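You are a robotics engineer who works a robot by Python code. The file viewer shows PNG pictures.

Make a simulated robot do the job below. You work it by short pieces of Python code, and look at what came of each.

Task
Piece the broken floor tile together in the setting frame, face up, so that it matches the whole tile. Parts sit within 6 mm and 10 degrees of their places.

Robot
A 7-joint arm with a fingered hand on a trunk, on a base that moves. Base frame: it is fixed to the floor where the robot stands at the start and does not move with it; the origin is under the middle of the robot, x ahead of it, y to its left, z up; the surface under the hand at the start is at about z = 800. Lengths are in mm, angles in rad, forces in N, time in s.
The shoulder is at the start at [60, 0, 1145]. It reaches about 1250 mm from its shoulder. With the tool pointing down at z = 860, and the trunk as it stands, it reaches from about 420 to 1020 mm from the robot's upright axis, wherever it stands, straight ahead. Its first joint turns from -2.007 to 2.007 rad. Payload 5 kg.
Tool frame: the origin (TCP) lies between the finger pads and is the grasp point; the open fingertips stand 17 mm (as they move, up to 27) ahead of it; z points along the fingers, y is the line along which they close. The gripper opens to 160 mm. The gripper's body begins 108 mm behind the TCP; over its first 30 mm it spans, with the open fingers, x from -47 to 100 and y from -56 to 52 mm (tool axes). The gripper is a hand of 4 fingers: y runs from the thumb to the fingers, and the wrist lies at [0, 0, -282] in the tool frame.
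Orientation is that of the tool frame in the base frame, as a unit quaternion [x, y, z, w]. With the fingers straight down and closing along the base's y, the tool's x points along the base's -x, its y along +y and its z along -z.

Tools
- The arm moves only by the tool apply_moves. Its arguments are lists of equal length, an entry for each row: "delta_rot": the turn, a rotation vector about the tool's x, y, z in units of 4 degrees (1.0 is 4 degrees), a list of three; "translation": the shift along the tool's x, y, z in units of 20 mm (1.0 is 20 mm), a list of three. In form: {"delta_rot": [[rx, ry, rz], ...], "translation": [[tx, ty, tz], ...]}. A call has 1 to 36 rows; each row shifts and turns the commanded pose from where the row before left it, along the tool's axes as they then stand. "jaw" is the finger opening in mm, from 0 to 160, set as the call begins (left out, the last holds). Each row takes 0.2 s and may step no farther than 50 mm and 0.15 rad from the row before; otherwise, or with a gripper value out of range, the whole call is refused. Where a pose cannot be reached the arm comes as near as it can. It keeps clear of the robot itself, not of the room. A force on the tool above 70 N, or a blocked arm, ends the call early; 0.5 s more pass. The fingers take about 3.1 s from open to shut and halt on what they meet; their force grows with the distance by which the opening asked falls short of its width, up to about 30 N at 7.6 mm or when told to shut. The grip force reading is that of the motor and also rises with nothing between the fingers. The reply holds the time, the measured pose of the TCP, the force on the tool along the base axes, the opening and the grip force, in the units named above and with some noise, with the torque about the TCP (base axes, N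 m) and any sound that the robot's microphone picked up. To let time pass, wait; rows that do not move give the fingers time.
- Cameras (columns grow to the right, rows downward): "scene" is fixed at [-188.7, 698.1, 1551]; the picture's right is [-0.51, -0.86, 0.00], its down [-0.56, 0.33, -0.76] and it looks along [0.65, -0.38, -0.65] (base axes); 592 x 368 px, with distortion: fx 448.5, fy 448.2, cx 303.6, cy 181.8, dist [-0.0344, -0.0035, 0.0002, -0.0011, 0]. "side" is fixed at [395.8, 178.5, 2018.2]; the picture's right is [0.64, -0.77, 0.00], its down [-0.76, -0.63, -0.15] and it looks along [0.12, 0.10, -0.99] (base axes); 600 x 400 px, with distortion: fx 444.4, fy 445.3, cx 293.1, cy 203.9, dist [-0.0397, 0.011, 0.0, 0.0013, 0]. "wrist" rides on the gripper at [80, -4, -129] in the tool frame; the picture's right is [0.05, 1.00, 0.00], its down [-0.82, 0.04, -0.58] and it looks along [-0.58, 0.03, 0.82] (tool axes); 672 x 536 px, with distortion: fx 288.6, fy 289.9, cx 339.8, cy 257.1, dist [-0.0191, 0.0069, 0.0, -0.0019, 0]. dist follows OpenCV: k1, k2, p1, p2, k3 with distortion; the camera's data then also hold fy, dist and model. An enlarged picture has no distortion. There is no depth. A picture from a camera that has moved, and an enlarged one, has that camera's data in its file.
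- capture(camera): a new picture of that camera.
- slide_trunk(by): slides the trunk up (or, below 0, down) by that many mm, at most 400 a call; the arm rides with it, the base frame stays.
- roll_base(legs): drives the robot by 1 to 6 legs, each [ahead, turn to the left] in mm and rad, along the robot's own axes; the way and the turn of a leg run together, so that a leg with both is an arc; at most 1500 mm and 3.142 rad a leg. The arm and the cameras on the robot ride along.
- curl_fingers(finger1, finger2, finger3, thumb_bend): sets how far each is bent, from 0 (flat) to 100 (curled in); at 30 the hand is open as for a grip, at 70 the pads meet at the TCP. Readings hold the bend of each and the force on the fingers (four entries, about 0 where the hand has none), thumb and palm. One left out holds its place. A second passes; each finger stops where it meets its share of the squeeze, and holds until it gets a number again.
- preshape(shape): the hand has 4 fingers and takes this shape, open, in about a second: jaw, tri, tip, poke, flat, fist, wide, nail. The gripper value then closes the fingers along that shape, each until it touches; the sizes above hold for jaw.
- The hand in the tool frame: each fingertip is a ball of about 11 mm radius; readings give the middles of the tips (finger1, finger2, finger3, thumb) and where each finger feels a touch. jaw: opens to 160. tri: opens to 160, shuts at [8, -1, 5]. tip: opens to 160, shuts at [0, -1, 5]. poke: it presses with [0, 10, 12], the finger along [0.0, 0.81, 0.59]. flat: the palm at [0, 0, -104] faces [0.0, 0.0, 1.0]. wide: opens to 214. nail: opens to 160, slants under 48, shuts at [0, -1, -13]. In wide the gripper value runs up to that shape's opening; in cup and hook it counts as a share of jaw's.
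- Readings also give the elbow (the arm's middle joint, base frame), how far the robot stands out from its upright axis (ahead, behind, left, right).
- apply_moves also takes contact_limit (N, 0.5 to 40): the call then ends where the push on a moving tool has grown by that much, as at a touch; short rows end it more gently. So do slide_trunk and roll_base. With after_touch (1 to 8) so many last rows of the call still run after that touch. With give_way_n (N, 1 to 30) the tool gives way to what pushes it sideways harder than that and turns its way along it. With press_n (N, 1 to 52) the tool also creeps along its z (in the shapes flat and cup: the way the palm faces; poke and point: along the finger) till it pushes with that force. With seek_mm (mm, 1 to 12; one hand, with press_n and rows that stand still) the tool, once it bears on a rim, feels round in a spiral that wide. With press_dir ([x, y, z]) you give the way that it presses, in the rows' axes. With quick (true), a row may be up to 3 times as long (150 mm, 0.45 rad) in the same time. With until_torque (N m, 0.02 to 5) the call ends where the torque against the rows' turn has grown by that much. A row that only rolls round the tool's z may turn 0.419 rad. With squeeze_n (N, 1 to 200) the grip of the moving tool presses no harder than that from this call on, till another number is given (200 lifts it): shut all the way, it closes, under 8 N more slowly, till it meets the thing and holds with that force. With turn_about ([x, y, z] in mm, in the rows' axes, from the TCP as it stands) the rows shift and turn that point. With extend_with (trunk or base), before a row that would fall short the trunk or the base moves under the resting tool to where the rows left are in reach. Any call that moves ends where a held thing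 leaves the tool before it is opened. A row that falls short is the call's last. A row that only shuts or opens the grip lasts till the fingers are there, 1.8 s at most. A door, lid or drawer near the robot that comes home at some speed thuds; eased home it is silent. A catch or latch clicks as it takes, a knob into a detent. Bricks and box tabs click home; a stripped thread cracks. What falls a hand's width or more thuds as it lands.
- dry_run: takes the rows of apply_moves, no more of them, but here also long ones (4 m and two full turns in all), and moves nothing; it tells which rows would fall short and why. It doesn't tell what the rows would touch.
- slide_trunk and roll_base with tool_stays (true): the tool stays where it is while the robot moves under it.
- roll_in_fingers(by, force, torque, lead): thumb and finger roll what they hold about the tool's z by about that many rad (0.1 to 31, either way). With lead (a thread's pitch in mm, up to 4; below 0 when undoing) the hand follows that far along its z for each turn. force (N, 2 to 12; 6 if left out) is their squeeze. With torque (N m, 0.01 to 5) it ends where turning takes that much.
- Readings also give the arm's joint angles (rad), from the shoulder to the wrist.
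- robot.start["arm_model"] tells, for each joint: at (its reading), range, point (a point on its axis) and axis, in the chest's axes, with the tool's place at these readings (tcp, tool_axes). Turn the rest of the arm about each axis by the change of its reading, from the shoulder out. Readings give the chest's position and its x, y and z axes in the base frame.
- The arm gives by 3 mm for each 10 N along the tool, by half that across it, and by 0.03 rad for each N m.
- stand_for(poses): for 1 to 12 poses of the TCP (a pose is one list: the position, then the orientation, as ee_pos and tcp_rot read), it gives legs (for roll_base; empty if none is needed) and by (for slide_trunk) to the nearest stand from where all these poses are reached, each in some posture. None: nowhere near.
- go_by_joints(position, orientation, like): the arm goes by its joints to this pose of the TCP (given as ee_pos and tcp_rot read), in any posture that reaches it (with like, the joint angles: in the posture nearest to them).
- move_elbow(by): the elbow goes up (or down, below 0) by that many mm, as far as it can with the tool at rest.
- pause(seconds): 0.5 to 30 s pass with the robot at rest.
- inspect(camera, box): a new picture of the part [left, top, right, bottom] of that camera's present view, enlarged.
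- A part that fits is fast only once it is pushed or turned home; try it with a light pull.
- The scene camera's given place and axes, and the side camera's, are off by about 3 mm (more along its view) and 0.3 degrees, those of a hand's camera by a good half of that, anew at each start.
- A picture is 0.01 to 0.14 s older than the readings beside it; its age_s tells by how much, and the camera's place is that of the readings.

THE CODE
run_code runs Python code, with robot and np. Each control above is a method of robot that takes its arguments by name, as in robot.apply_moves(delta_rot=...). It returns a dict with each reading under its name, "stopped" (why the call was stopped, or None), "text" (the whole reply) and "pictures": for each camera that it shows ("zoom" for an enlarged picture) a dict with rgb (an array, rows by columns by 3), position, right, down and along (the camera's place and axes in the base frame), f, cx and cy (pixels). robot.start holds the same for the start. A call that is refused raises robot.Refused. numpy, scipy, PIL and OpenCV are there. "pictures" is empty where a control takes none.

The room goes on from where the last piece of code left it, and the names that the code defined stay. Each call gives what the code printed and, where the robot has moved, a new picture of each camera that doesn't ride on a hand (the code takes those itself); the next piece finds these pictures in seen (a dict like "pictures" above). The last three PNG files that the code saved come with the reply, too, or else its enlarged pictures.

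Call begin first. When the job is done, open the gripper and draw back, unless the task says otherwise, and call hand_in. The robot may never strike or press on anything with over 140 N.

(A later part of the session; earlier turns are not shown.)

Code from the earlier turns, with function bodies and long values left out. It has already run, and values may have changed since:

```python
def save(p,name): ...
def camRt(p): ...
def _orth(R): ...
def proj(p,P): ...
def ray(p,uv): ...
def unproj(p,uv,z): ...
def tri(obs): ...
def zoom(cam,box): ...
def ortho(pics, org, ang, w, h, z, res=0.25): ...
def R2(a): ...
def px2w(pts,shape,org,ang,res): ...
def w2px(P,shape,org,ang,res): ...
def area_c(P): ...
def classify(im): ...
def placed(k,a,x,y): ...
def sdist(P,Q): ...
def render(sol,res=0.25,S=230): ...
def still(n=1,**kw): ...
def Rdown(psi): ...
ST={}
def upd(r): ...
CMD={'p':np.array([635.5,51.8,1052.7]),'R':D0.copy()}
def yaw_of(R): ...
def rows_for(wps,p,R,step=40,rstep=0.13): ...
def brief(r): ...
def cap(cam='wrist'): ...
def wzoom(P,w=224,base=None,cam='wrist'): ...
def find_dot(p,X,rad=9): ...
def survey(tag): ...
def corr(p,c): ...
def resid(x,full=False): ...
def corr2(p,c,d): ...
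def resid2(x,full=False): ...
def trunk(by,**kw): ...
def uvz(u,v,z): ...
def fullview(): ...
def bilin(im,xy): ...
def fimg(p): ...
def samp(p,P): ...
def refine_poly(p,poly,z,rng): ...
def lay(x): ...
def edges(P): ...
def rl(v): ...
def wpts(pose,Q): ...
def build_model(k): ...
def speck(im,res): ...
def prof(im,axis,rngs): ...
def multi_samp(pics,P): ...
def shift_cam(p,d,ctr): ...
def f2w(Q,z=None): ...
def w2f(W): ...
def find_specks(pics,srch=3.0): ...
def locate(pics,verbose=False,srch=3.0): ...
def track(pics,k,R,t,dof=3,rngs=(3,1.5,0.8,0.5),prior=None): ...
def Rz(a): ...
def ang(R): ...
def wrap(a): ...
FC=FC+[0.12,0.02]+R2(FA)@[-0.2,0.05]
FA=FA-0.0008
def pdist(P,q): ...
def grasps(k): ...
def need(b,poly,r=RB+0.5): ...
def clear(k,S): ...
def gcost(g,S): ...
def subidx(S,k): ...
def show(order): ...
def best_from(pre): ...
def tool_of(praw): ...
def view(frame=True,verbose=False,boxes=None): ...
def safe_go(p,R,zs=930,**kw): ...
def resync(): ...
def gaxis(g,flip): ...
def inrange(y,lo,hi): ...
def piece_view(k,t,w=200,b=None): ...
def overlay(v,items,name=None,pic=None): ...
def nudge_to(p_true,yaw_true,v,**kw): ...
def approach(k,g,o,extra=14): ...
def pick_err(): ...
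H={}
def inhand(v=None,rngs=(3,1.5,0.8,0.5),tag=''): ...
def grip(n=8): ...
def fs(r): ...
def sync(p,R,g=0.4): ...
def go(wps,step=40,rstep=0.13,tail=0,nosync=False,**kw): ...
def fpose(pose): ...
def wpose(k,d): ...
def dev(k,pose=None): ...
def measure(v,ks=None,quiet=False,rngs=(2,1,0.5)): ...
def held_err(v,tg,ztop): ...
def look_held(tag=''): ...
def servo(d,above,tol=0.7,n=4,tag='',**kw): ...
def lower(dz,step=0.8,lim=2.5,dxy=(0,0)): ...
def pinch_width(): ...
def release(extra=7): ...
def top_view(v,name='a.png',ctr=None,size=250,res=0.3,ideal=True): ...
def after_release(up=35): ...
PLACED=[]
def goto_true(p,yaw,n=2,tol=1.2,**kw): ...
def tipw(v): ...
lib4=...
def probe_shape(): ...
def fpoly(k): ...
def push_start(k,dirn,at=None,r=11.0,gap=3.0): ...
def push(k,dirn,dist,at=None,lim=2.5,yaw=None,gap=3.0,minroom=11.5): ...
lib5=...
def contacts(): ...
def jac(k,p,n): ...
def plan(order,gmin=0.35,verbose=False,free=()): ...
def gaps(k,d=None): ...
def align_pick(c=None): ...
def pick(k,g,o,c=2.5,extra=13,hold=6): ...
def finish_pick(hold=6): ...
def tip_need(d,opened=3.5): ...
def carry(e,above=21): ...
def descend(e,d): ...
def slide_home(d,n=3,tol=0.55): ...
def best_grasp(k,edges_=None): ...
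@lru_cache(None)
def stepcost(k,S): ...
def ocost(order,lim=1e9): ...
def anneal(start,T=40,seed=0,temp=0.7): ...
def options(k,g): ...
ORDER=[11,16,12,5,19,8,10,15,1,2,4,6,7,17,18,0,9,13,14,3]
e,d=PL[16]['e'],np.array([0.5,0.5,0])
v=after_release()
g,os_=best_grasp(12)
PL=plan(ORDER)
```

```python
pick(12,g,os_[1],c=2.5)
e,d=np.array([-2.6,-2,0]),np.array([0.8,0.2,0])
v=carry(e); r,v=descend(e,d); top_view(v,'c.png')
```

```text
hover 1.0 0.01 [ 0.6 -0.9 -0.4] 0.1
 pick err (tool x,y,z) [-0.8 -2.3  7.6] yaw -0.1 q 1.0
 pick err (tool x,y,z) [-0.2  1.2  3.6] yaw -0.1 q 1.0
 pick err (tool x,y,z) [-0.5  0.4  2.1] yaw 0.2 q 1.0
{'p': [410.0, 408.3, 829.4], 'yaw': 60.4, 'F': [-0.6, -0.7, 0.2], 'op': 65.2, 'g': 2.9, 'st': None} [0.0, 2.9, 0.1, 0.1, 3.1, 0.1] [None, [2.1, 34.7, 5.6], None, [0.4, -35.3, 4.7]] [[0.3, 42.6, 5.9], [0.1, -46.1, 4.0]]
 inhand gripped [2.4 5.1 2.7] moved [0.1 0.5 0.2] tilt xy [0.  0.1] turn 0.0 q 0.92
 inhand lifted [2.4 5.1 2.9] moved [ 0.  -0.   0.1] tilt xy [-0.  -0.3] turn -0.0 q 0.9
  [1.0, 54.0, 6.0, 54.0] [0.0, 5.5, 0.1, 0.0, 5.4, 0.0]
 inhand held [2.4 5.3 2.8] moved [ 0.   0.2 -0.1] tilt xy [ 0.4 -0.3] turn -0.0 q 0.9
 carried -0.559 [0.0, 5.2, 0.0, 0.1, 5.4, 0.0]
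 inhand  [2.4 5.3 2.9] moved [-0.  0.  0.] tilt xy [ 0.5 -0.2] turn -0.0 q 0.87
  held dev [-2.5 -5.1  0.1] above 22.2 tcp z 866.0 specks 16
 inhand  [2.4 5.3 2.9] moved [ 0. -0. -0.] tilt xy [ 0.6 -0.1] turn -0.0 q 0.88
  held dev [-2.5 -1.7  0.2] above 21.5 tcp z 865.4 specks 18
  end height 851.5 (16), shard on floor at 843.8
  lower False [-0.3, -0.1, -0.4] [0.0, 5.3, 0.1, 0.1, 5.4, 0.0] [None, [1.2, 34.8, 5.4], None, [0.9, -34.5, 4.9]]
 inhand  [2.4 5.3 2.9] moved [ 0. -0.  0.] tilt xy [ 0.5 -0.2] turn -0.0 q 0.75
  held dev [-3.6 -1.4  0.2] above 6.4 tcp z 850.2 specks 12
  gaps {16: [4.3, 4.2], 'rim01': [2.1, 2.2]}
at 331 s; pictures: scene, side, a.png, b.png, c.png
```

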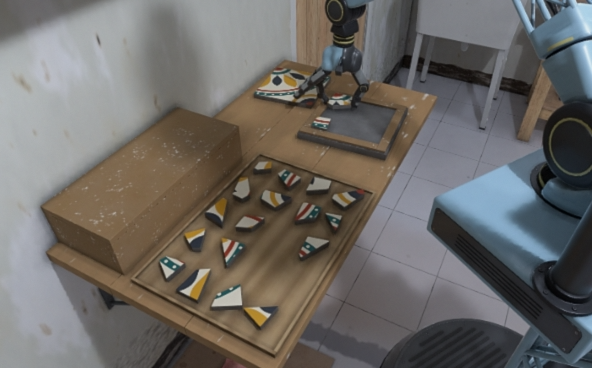

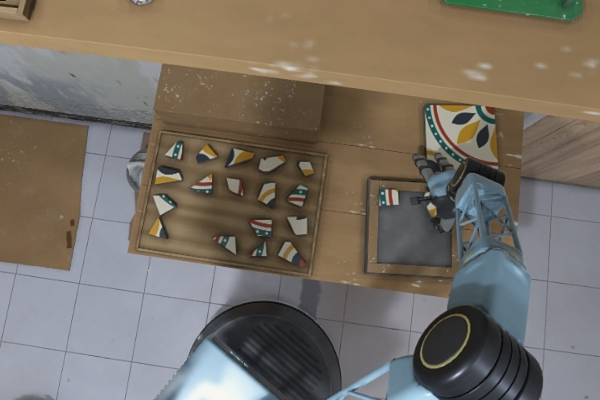

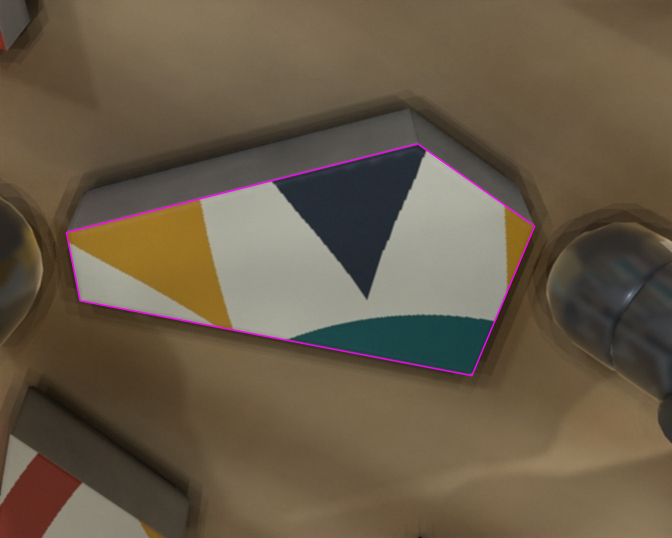

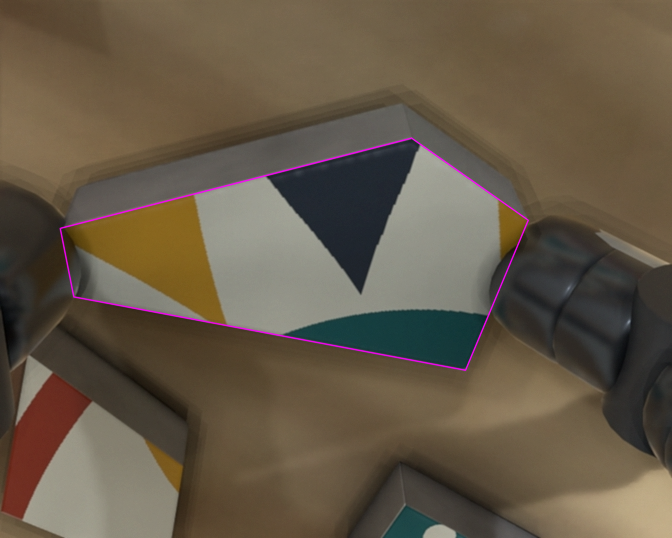

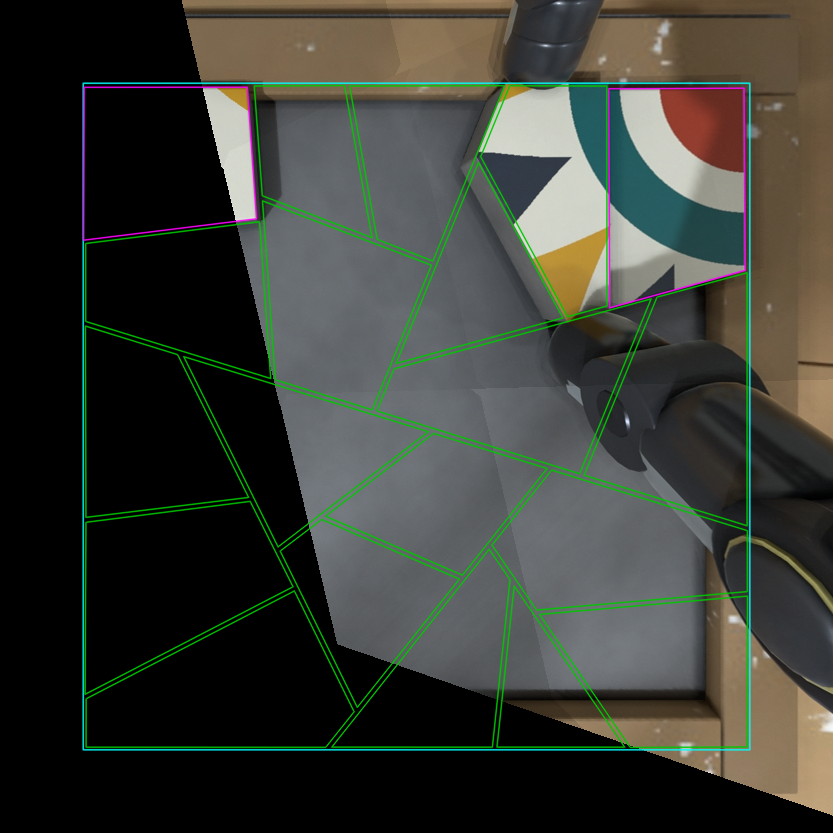

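```python
H['above']=4.8
slide_home(np.array([1.0,0.0,0])); release(); v=after_release()
```

```text
inhand  [2.4 5.3 2.9] moved [-0.  0.  0.] tilt xy [ 0.5 -0.2] turn 0.0 q 0.78
  held dev [ 0.4  0.6 -0.3] above 5.2 tcp z 849.0 specks 12
 inhand  [2.4 5.3 2.9] moved [ 0. -0. -0.] tilt xy [ 0.5 -0.1] turn -0.0 q 0.77
  held dev [ 0.8 -0.  -0.3] above 5.0 tcp z 848.8 specks 12
  gaps {16: [0.3, -0.0], 'rim01': [0.8, 0.7]}
  release 70.6 [0.1, 0.0, 0.0, 0.0, 0.1, 0.0] [0.0, -0.8, -0.4] []
 laid 12 [ 0.5 -0.7  0. ] dz 0.2 tilt 0.5 q 0.90 specks 19
at 338 s; pictures: scene, side, a.png
```

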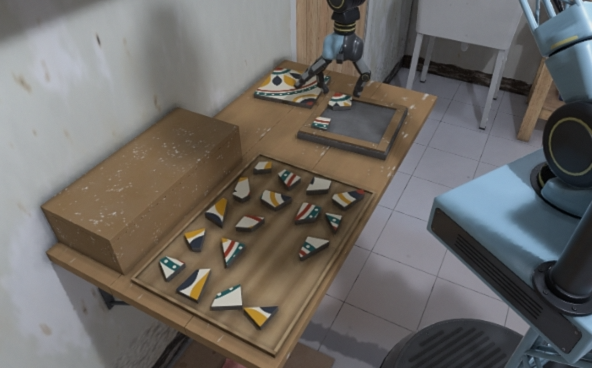

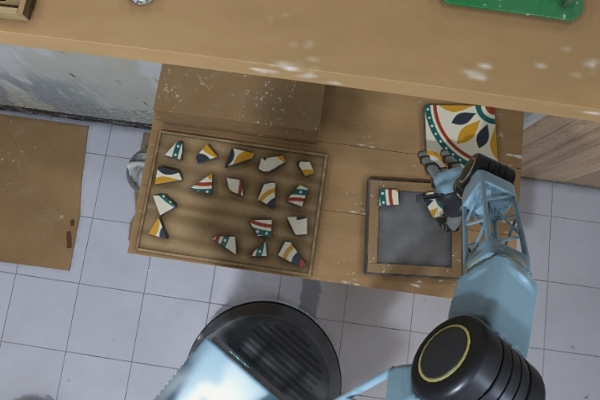

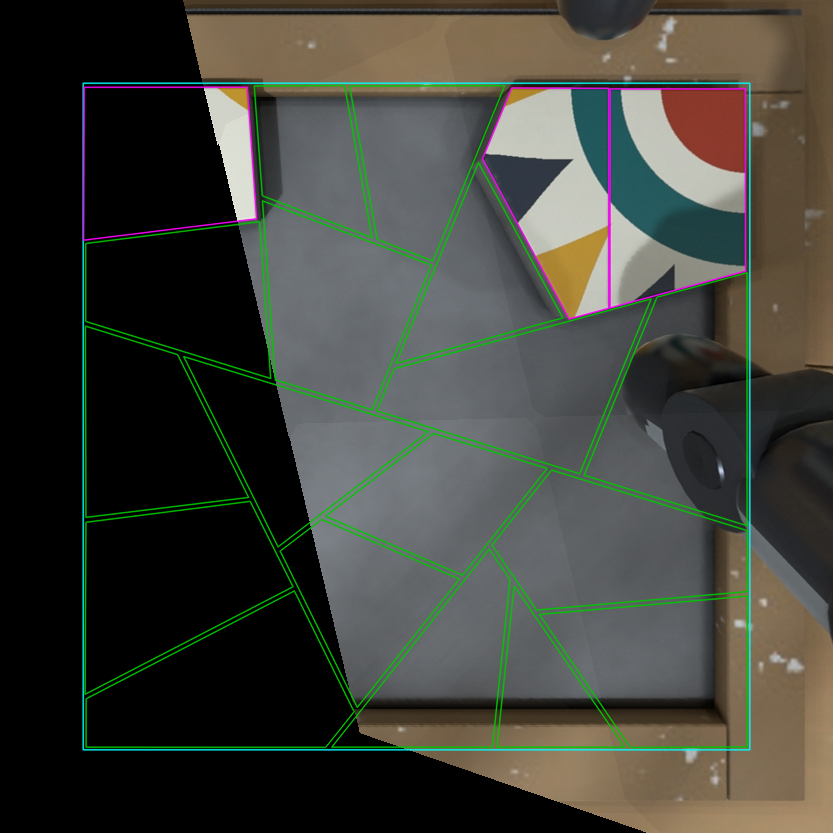

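```python
v=push(12,(0.75,0.66),3.0); print({k:dev(k).round(1).tolist() for k in PLACED})
g,os_=best_grasp(5); PL=plan(ORDER); print(PL[5])
```

```text
push 12 start [18.3 50.7] room 39.8
  pushed False [-0.2, 0.0, -0.4] 0.6 [None, [-9.4, 90.1, 6.1], None, None]
   16 moved [ 1.   0.1 -0.1] now [ 0.5 -0.9 -0.1] q0.65
  now 12 [ 0.6 -0.7 -0.1] specks 15
{11: [-0.7, -0.5, -0.1], 16: [0.5, -0.9, -0.1], 12: [0.6, -0.7, -0.1]}
5 e0-2 b11 da0 off0 mg27 w39 h0 rim True
   {'flip': 0, 'yp': 128.0, 'yq': -155.0, 'vmax': 723.0, 'vcam': 680.0, 'room': [17.0, 15.0]}
   {'flip': 1, 'yp': -52.0, 'yq': 25.0, 'vmax': 782.0, 'vcam': 649.0, 'room': [14.0, 18.0]}
{'d': array([ 0.49      ,  0.18059797, -0.        ]), 'e': array([-2.       , -3.2401563, -0.       ]), 'c': np.float64(3.0)}
at 352 s; pictures: scene, side, a.png
```

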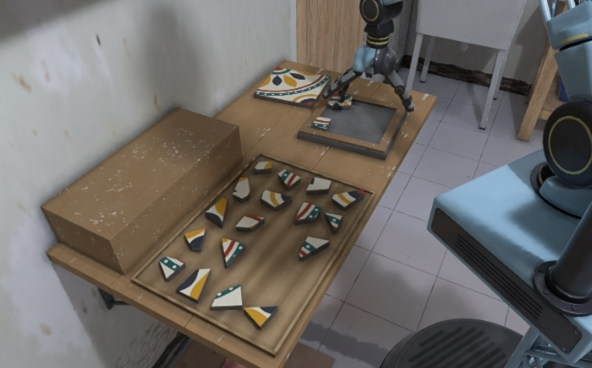

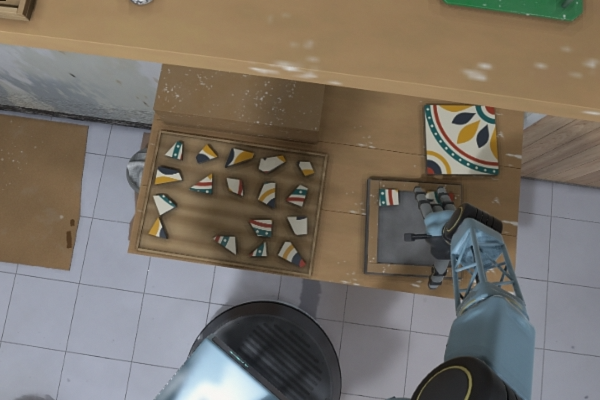

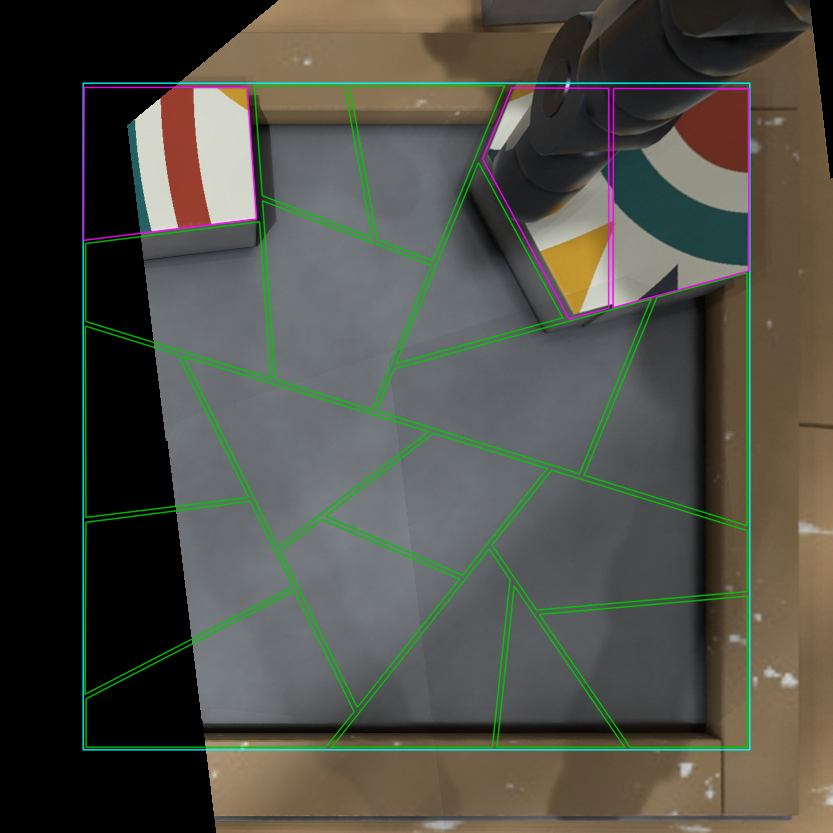

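```python
def survey(rngs=(4,2,1,0.5),name='a.png',z=935):
    y=CMD['yaw']; R=Rdown(y); kw={} if ST['r']['shape']=='fingers' else dict(jaw=130)
    if CMD['p'][2]<872: go([(np.r_[CMD['p'][:2],875],CMD['R'])],step=8)
    go([(np.r_[FC+R[:2,0]*45,z],R)],tail=3,step=25,**kw)
    v=view(boxes=[(112,0),(336,0),(112,150),(336,150),(224,75),(224,190)]); q=measure(v,rngs=rngs)
    miss=[k for k in PLACED if k not in q]
    print(' survey specks',v['n'],'missed',miss,{k:dev(k).round(1).tolist() for k in PLACED}); top_view(v,name); return v
src=lib4.replace("""(CMD['p']+np.r_[R2(FA)@(-d*2.5),32],CMD['R'])],step=4,tail=2,nosync=True)
    v=view(); measure(v,rngs=(4,2,1,0.5)); print('  now',k,dev(k).round(1),'specks',v['n']); top_view(v); return v""","""(CMD['p']+np.r_[R2(FA)@(-d*2.5),32],CMD['R'])],step=4,nosync=True)
    return survey() if look else True""").replace("minroom=11.5):","minroom=11.5,look=True):")
lib4=src; exec(lib4); open('lib4.py','w').write(lib4)
v=survey()
```

```text
12 moved [ 1.5  1.5 -0.1] now [ 2.   0.8 -0.2] q0.79
 survey specks 39 missed [] {11: [-0.6, -0.4, -0.2], 16: [0.6, -0.8, -0.0], 12: [2.0, 0.8, -0.2]}
at 354 s; pictures: scene, side, a.png
```

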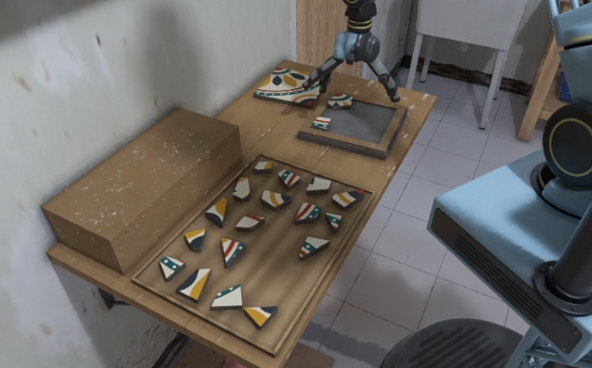

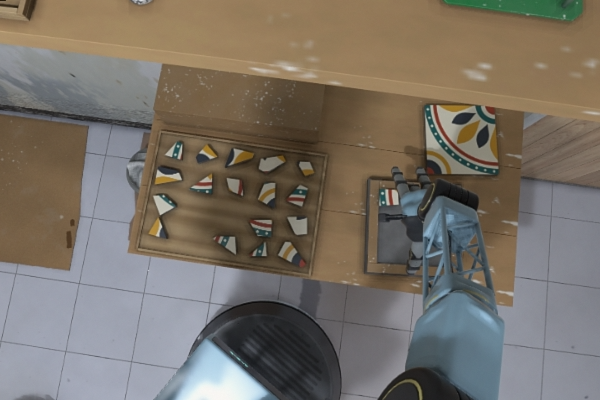

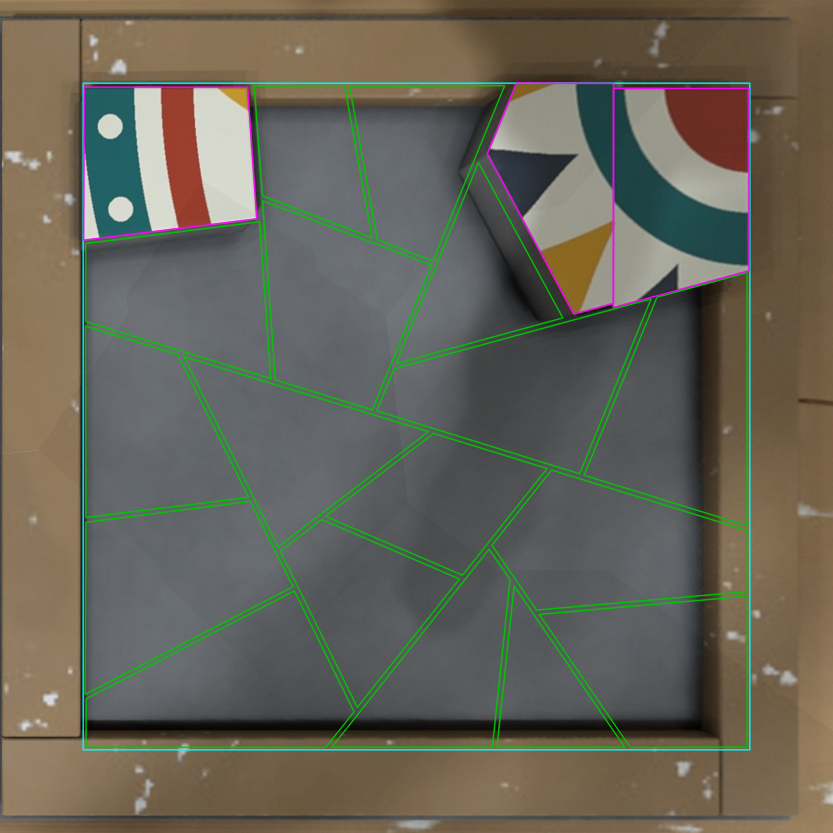

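```python
def comp(d,k=0.5):
    y=R2(-FA)@H['v']['R'][:2,1]; return np.asarray(d,float)+np.r_[y*k,0]
pick(5,g,os_[0],c=2.5)
e,d=np.array([-2,-3.2,0]),np.array([0.2,1.5,0])
v=carry(e); r,v=descend(e,d); top_view(v,'c.png')
```

```text
hover 0.96 0.02 [ 0.4 -0.9 -1. ] 0.1
 pick err (tool x,y,z) [-0.9 -0.3  8.6] yaw 0.2 q 0.98
 pick err (tool x,y,z) [0.8 0.2 2.4] yaw -0.3 q 0.98
{'p': [379.2, 612.2, 829.4], 'yaw': 127.9, 'F': [0.2, 0.7, 0.0], 'op': 36.1, 'g': 2.4, 'st': None} [0.0, 2.9, 0.0, 0.1, 3.1, 0.0] [None, [-2.6, 19.3, 5.9], None, [-1.4, -21.1, 5.1]] [[0.0, 26.9, 5.5], [-0.1, -32.0, 3.5]]
 inhand gripped [-1.7  0.4  3.1] moved [-0.2 -0.1  0.3] tilt xy [ 0.2 -0.4] turn 0.0 q 0.91
 inhand lifted [-1.8  0.5  3.4] moved [-0.1  0.1  0.3] tilt xy [-0.2 -0.6] turn -0.1 q 0.73
  [0.0, 62.0, 1.0, 61.0] [0.0, 5.6, 0.0, 0.0, 5.6, 0.1]
 inhand held [-1.9  0.4  3.2] moved [-0.  -0.1 -0.2] tilt xy [-0.3 -0.6] turn 0.0 q 0.72
 carried 0.892 [0.0, 5.4, 0.0, 0.0, 5.4, 0.0]
 inhand  [-2.   0.4  3.3] moved [-0.2  0.   0.1] tilt xy [ 0.3 -0.4] turn 0.1 q 0.94
  held dev [-3.5 -3.3  0.3] above 21.4 tcp z 865.8 specks 14
 inhand  [-2.1  0.4  3.4] moved [-0. -0.  0.] tilt xy [ 0.1 -0.8] turn -0.0 q 0.95
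  held dev [-2.1 -4.2 -0.2] above 21.3 tcp z 865.7 specks 10
 inhand  [-2.1  0.4  3.4] moved [-0. -0.  0.] tilt xy [ 0.  -0.9] turn 0.0 q 0.95
  held dev [-1.6 -2.3 -0.2] above 20.5 tcp z 864.9 specks 12
 inhand  [-2.1  0.4  3.4] moved [ 0.  0. -0.] tilt xy [ 0.  -0.8] turn 0.0 q 0.95
  held dev [-2.8 -2.9 -0.2] above 21.4 tcp z 865.7 specks 14
 inhand  [-2.1  0.4  3.4] moved [-0.  0.  0.] tilt xy [ 0.  -0.8] turn -0.0 q 0.95
  held dev [-2.4 -3.6  0.3] above 21.5 tcp z 865.8 specks 14
  end height 849.2 (rim), shard on floor at 844.4
  lower False [-0.6, -0.1, -0.5] [0.1, 5.6, 0.0, 0.0, 5.6, 0.1] [None, [-1.8, 18.8, 5.9], None, [-2.1, -21.5, 5.2]]
 inhand  [-2.   0.4  3.3] moved [ 0. -0. -0.] tilt xy [-0.1 -0.8] turn -0.0 q 0.94
  held dev [-1.  -4.1  0.3] above 4.0 tcp z 848.3 specks 13
  gaps {16: [4.0, 4.1], 'rim10': [1.5, 1.9]}
at 388 s; pictures: scene, side, a.png, b.png, c.png
```

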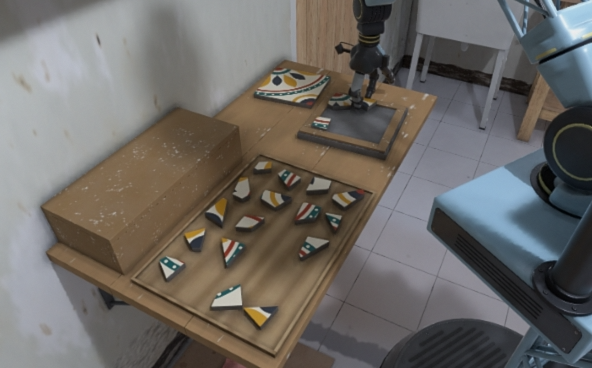

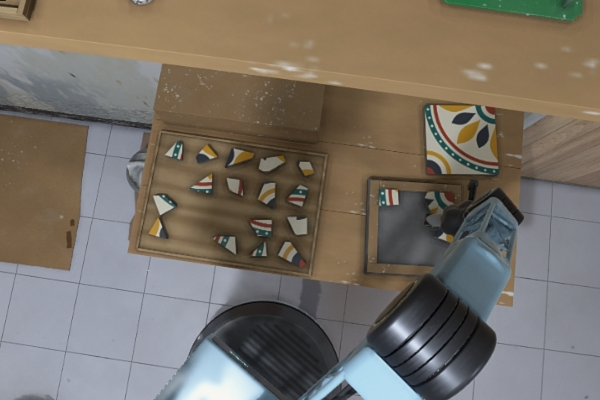

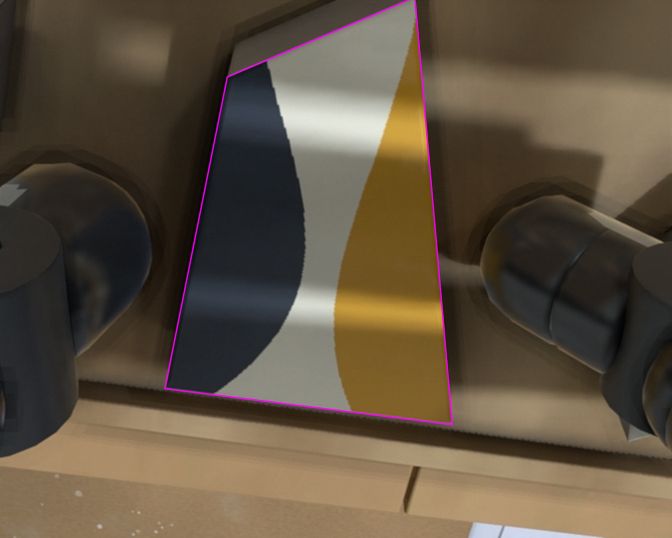

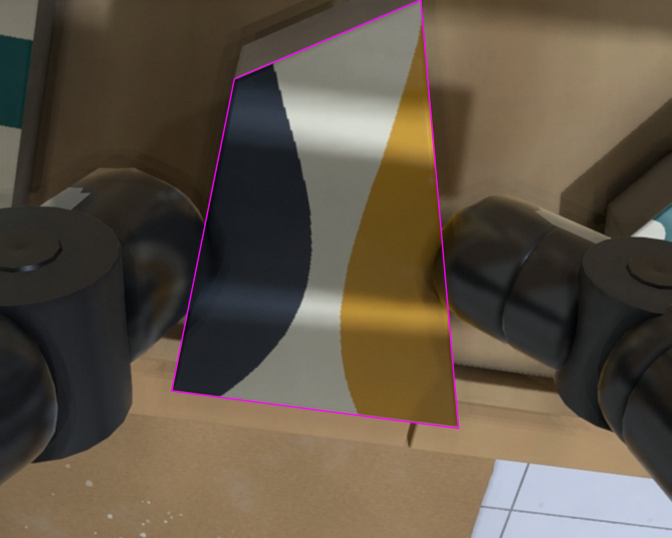

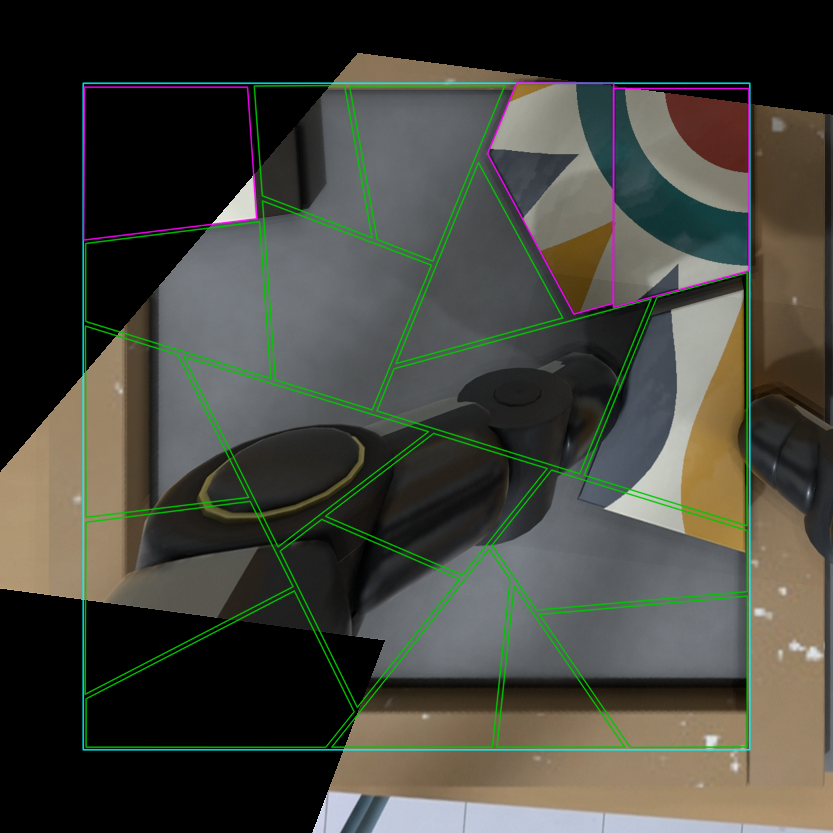

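```python
H['above']=4.3
slide_home(np.array([0.4,1.6,0]),tol=0.8); release(); v=after_release(); print({k:dev(k).round(1).tolist() for k in PLACED})
g,os_=best_grasp(19)
```

```text
inhand  [-2.2  0.4  3.5] moved [-0.1  0.   0.2] tilt xy [-0.  -1.1] turn 0.0 q 0.94
  held dev [-0.7  1.   0.3] above 5.2 tcp z 849.8 specks 14
 inhand  [-2.1  0.4  3.4] moved [ 0.1  0.  -0.1] tilt xy [-0.1 -0.9] turn -0.0 q 0.94
  held dev [ 0.4  1.6 -0.2] above 4.5 tcp z 848.8 specks 14
   16 moved [0.2 1.2 0.1] now [0.8 0.4 0.1] q0.78
  gaps {16: [0.3, 0.1], 'rim10': [0.5, 0.2]}
  release 41.7 [0.1, 0.1, 0.0, 0.0, 0.0, 0.0] [0.6, 0.4, -0.1] []
 laid 5 [ 0.1  0.9 -0.7] dz -0.6 tilt 0.3 q 1.00 specks 16
{11: [-0.6, -0.5, -0.2], 16: [0.8, 0.5, 0.1], 12: [2.1, 0.8, -0.1], 5: [0.1, 1.1, -0.7]}
19 e0-2 b14 da0 off0 mg25 w35 h0 rim True
   {'flip': 0, 'yp': 88.0, 'yq': -40.0, 'vmax': 555.0, 'vcam': 445.0, 'room': [8.0, 27.0]}
   {'flip': 1, 'yp': -92.0, 'yq': -220.0, 'vmax': 616.0, 'vcam': 552.0, 'room': [26.0, 9.0]}
at 395 s; pictures: scene, side, a.png
```

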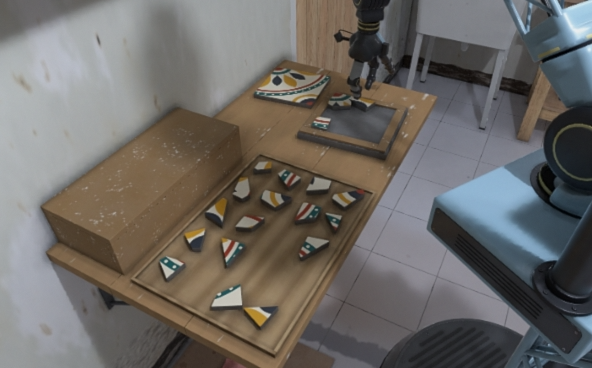

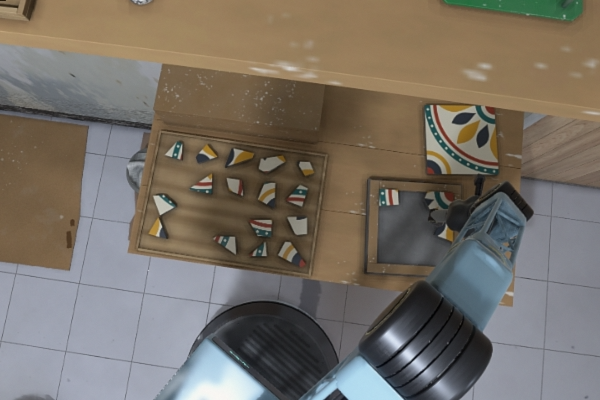

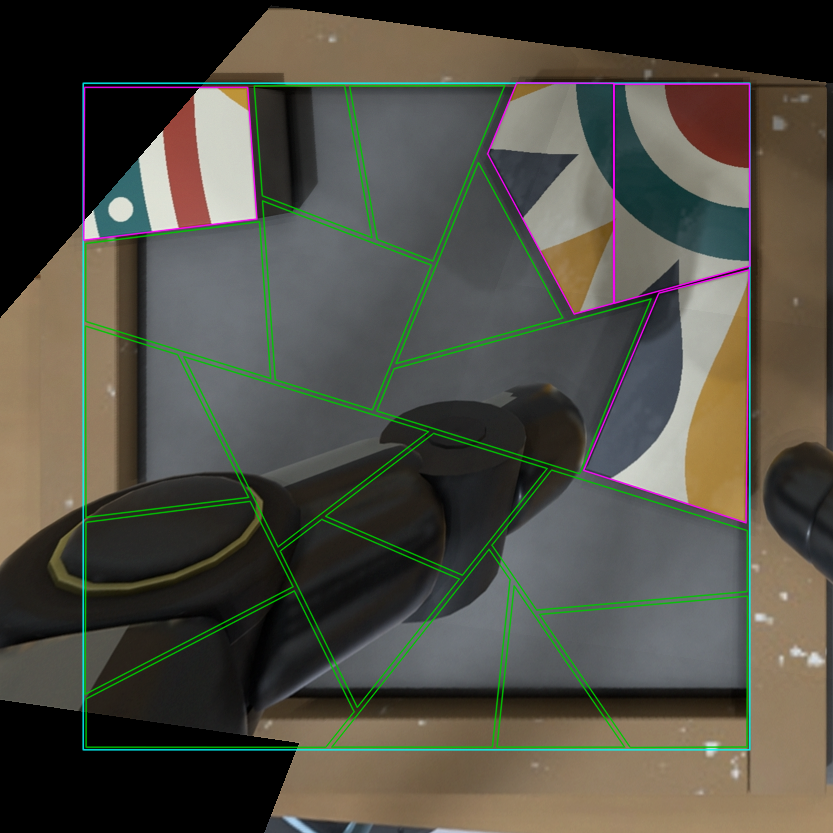

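```python
lib5=lib5.replace("def carry(e,above=21):","def carry(e,above=21,tol=1.2):").replace("return servo(e,above,tol=0.7)","return servo(e,above,tol=tol)"); exec(lib5); open('lib5.py','w').write(lib5)
pick(19,g,os_[0],c=2.5,extra=10)
e,d=np.array([2.2,2.2,0]),np.array([-0.4,-0.4,0])
v=carry(e); r,v=descend(e,d); top_view(v,'c.png')
```

```text
hover 0.91 0.01 [-0.5 -2.4  0.1] -0.1
 pick err (tool x,y,z) [ 2.6 -0.   8.4] yaw -0.1 q 0.93
 pick err (tool x,y,z) [ 0.2 -0.1  1.5] yaw -0.1 q 0.92
 pick err (tool x,y,z) [-0.2  0.2  2.8] yaw 0.4 q 0.93
{'p': [430.4, 207.4, 830.0], 'yaw': 87.7, 'F': [-0.5, 0.4, 0.3], 'op': 30.6, 'g': 2.7, 'st': None} [0.0, 2.8, 0.1, 0.0, 3.1, 0.0] [None, [-1.8, 16.5, 6.4], None, [-1.6, -18.1, 5.1]] [[0.0, 25.7, 6.4], [0.3, -28.9, 5.0]]
 inhand gripped [-3.3 -0.2  3.4] moved [-0.3  0.5  0.1] tilt xy [-0.1 -0.2] turn 0.0 q 0.84
 inhand lifted [-3.5 -0.   3.9] moved [-0.2  0.2  0.5] tilt xy [ 0.  -0.1] turn -0.0 q 0.81
  [1.0, 63.0, 1.0, 62.0] [0.1, 5.2, 0.0, 0.1, 5.1, 0.1]
 inhand held [-3.6 -0.   3.6] moved [-0.1 -0.  -0.3] tilt xy [ 0.1 -0.1] turn 0.0 q 0.8
 carried -0.559 [0.0, 5.1, 0.0, 0.1, 4.9, 0.0]
 inhand  [-3.6 -0.1  3.4] moved [-0.  -0.1 -0.2] tilt xy [-0.1  0.1] turn 0.1 q 0.91
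  held dev [ 1.9  2.8 -0.1] above 23.3 tcp z 867.6 specks 26
 inhand  [-3.6 -0.1  3.3] moved [ 0. -0. -0.] tilt xy [-0.   0.6] turn 0.0 q 0.91
  held dev [ 1.4  2.1 -0. ] above 21.7 tcp z 866.1 specks 26
  end height 849.2 (rim), shard on floor at 844.4
  lower False [0.3, -0.3, -0.9] [0.0, 5.1, 0.0, 0.0, 5.4, 0.1] [None, [-1.6, 16.9, 5.9], None, [-2.9, -18.9, 6.1]]
 inhand  [-3.5 -0.1  3.2] moved [ 0.   0.  -0.1] tilt xy [-0.   0.7] turn 0.0 q 0.9
  held dev [ 0.4  2.6 -0.1] above 4.3 tcp z 848.6 specks 20
  gaps {'rim-10': [1.1, 1.0], 'rim0-1': [3.4, 3.3]}
at 425 s; pictures: scene, side, a.png, b.png, c.png
```

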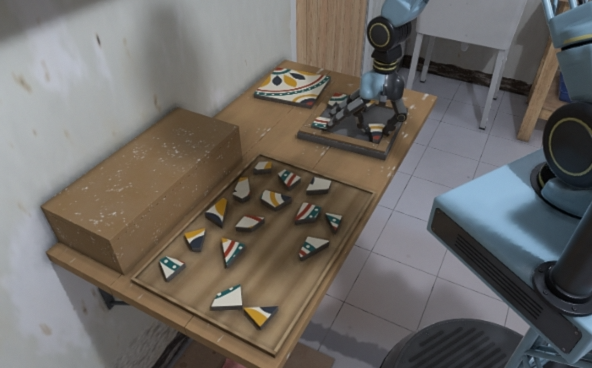

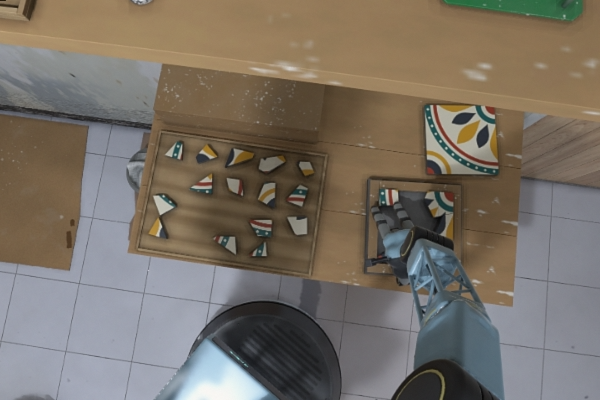

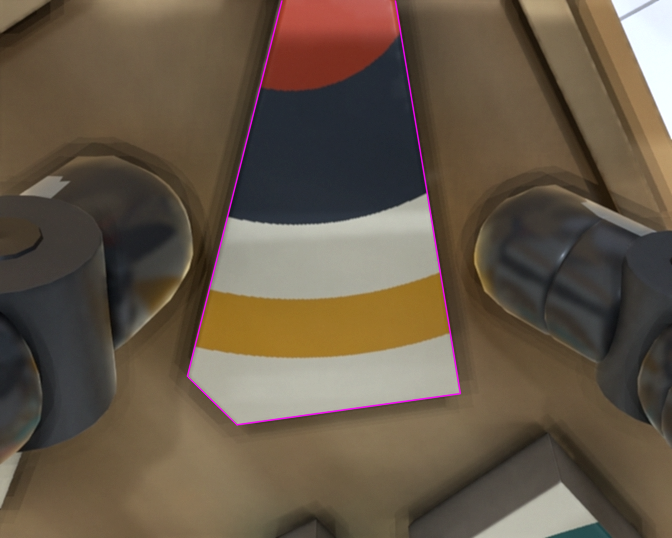

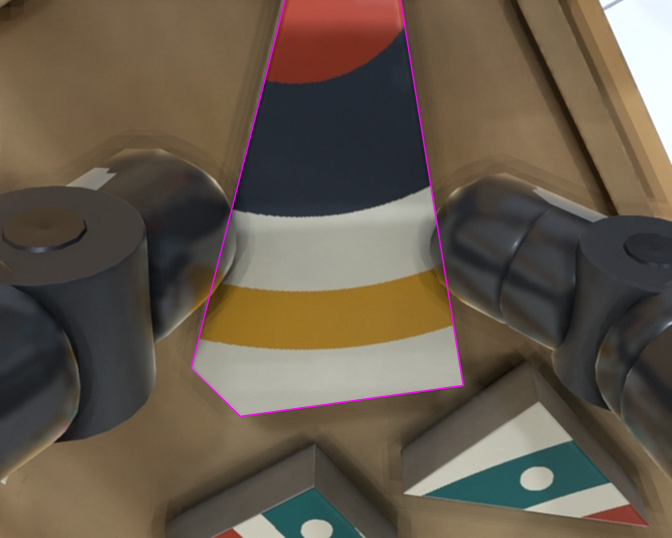

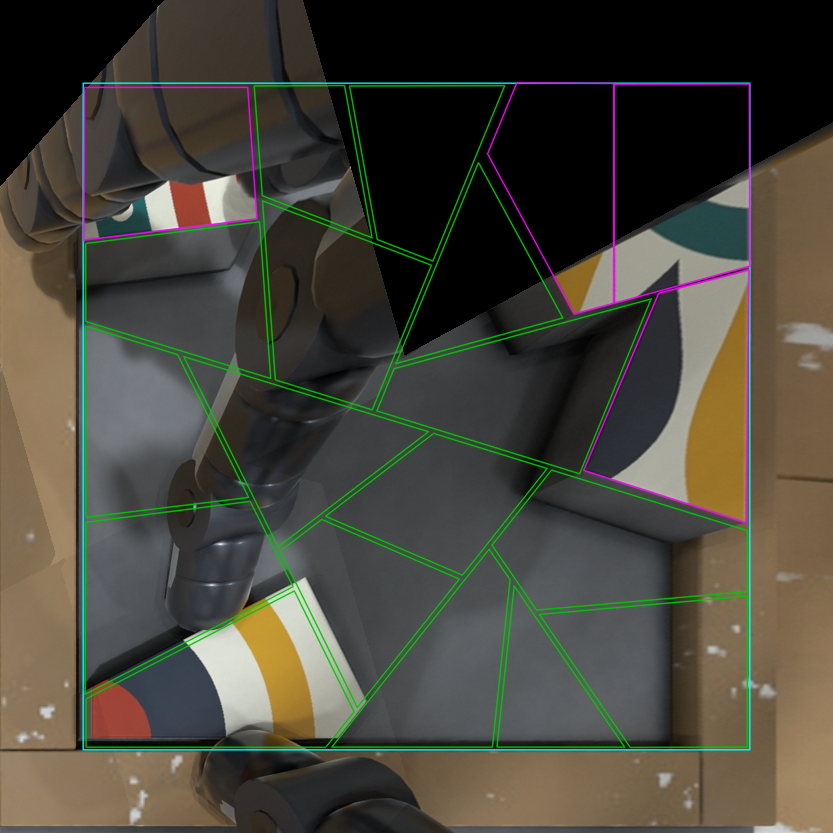

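```python
H['above']=4.3
slide_home(np.array([-0.5,-0.3,0]),tol=0.8); release(); v=after_release(); print({k:dev(k).round(1).tolist() for k in PLACED})
g,os_=best_grasp(8); PL=plan(ORDER); print(PL[8])
```

```text
inhand  [-3.6  0.   3.2] moved [-0.   0.1 -0. ] tilt xy [0.2 0.6] turn 0.0 q 0.91
  held dev [ 0.7  0.2 -0.1] above 4.2 tcp z 848.4 specks 21
 inhand  [-3.6 -0.   3.2] moved [-0. -0.  0.] tilt xy [0.3 0.6] turn -0.0 q 0.91
  held dev [-0.1 -0.1 -0. ] above 4.2 tcp z 848.5 specks 21
  gaps {'rim-10': [0.6, 0.6], 'rim0-1': [0.6, 0.5]}
  release 37.2 [0.1, 0.1, 0.0, 0.0, 0.3, 0.1] [0.4, 0.7, 1.0] []
 laid 19 [ 0.6 -0.   0.3] dz 0.2 tilt 0.2 q 1.00 specks 28
{11: [-0.6, -0.4, -0.1], 16: [0.8, 0.5, 0.1], 12: [2.1, 0.8, -0.1], 5: [0.1, 1.0, -0.6], 19: [0.7, -0.0, 0.3]}
8 e0-2 b13 da0 off0 mg10 w59 h0 rim True
   {'flip': 0, 'yp': 114.0, 'yq': 49.0, 'vmax': 723.0, 'vcam': 649.0, 'room': [28.0, 18.0]}
   {'flip': 1, 'yp': -66.0, 'yq': -131.0, 'vmax': 777.0, 'vcam': 668.0, 'room': [18.0, 29.0]}
{'d': array([-0.49      , -0.17225143, -0.        ]), 'e': array([ 2.        ,  2.67342623, -0.        ]), 'c': np.float64(3.0)}
at 431 s; pictures: scene, side, a.png
```

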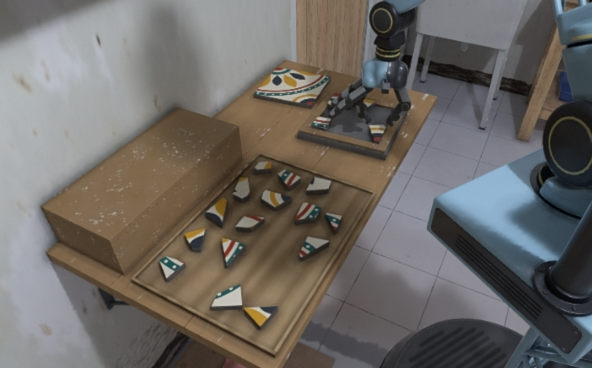

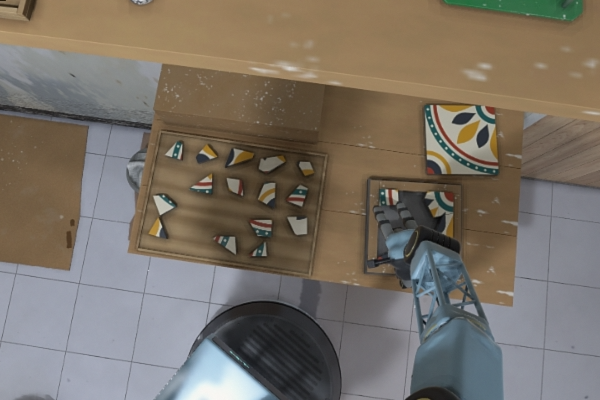

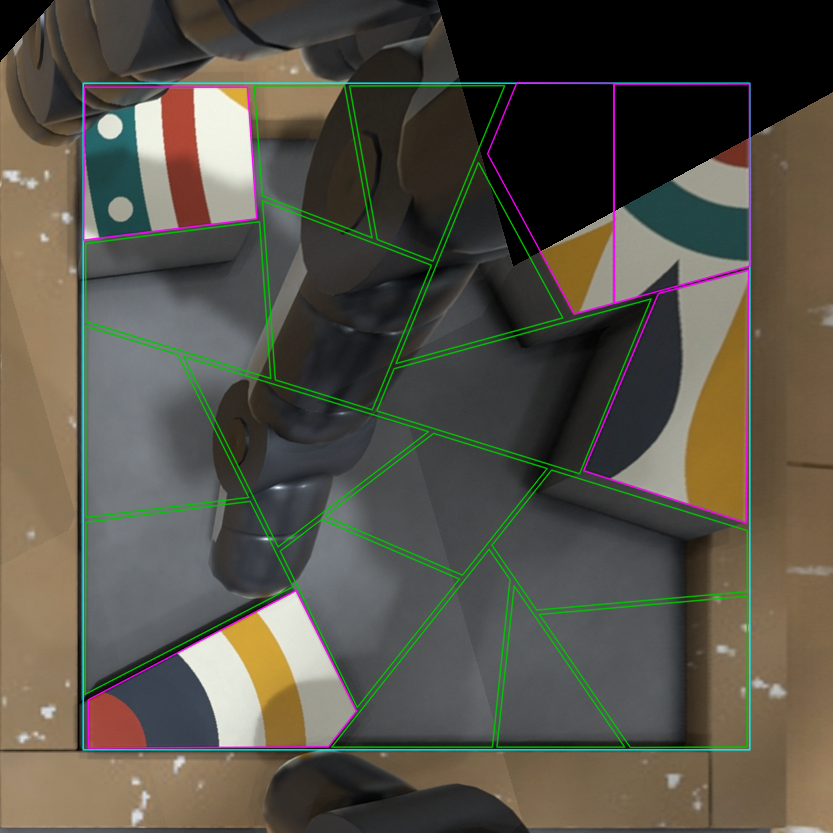

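```python
v=push(19,(-0.92,-0.38),3.0)
PL=plan(ORDER); print(PL[8])
pick(8,g,os_[0],c=2.5)
e,d=PL[8]['e']+[0.2,0.3,0],PL[8]['d']
v=carry(e); r,v=descend(e,d); top_view(v,'c.png')
```

```text
push 19 start [-14.3 -64.5] room 37.0
  pushed True [3.9, 0.0, -0.9] 2.9 [None, [-5.7, 96.7, 5.4], None, None]
   19 moved [-1.3 -0.7 -0.3] now [-0.6 -0.8 -0. ] q0.81
 survey specks 31 missed [] {11: [-0.6, -0.5, -0.1], 16: [0.8, 0.4, 0.2], 12: [2.0, 0.8, -0.1], 5: [0.2, 1.0, -0.6], 19: [-0.6, -0.8, -0.0]}
{'d': array([-0.49      , -1.75104001, -0.        ]), 'e': array([ 2.        ,  2.44309256, -0.        ]), 'c': np.float64(3.0)}
hover 0.99 0.01 [-0.1  0.6 -1.4] -0.0
 pick err (tool x,y,z) [-0.2 -3.2  7.7] yaw -0.3 q 0.99
 pick err (tool x,y,z) [-0.3  0.7  2. ] yaw 0.2 q 0.99
{'p': [519.8, 367.7, 827.8], 'yaw': 113.4, 'F': [-0.4, -0.4, 0.7], 'op': 54.4, 'g': 3.1, 'st': None} [0.6, 2.9, 0.1, 0.0, 2.9, 0.0] [[30.2, 113.2, 5.4], [2.4, 28.3, 5.5], None, [2.9, -29.5, 4.1]] [[-0.4, 37.7, 6.2], [-0.3, -39.6, 3.6]]
 inhand gripped [2.6 4.1 2.5] moved [ 0.   0.5 -0.1] tilt xy [ 0.1 -0.1] turn 0.0 q 0.89
 inhand lifted [2.6 4.1 2.6] moved [-0.  -0.   0.2] tilt xy [ 0.3 -0.6] turn -0.0 q 0.9
  [1.0, 57.0, 0.0, 57.0] [0.1, 5.6, 0.0, 0.0, 5.4, 0.1]
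 inhand held [2.6 4.  2.4] moved [ 0.1 -0.1 -0.2] tilt xy [-0.  -0.7] turn -0.0 q 0.89
 carried -1.737 [0.0, 5.3, 0.1, 0.1, 5.2, 0.0]
 inhand  [2.7 3.9 2.4] moved [ 0. -0.  0.] tilt xy [ 0.2 -1. ] turn 0.0 q 0.9
  held dev [2.4 2.8 0.2] above 22.0 tcp z 865.4 specks 18
  end height 849.2 (rim), shard on floor at 843.4
  lower False [0.6, 0.5, 0.0] [0.0, 5.3, 0.0, 0.1, 5.2, 0.0] [None, [2.2, 28.9, 5.4], None, [3.1, -30.6, 4.1]]
 inhand  [2.7 3.9 2.3] moved [ 0.1  0.  -0.1] tilt xy [ 0.2 -1. ] turn 0.0 q 0.9
  held dev [2.7 3.1 0.2] above 5.8 tcp z 849.1 specks 15
  gaps {19: [3.1, 3.4], 'rim-10': [3.3, 3.5]}
at 473 s; pictures: scene, side, a.png, b.png, c.png
```

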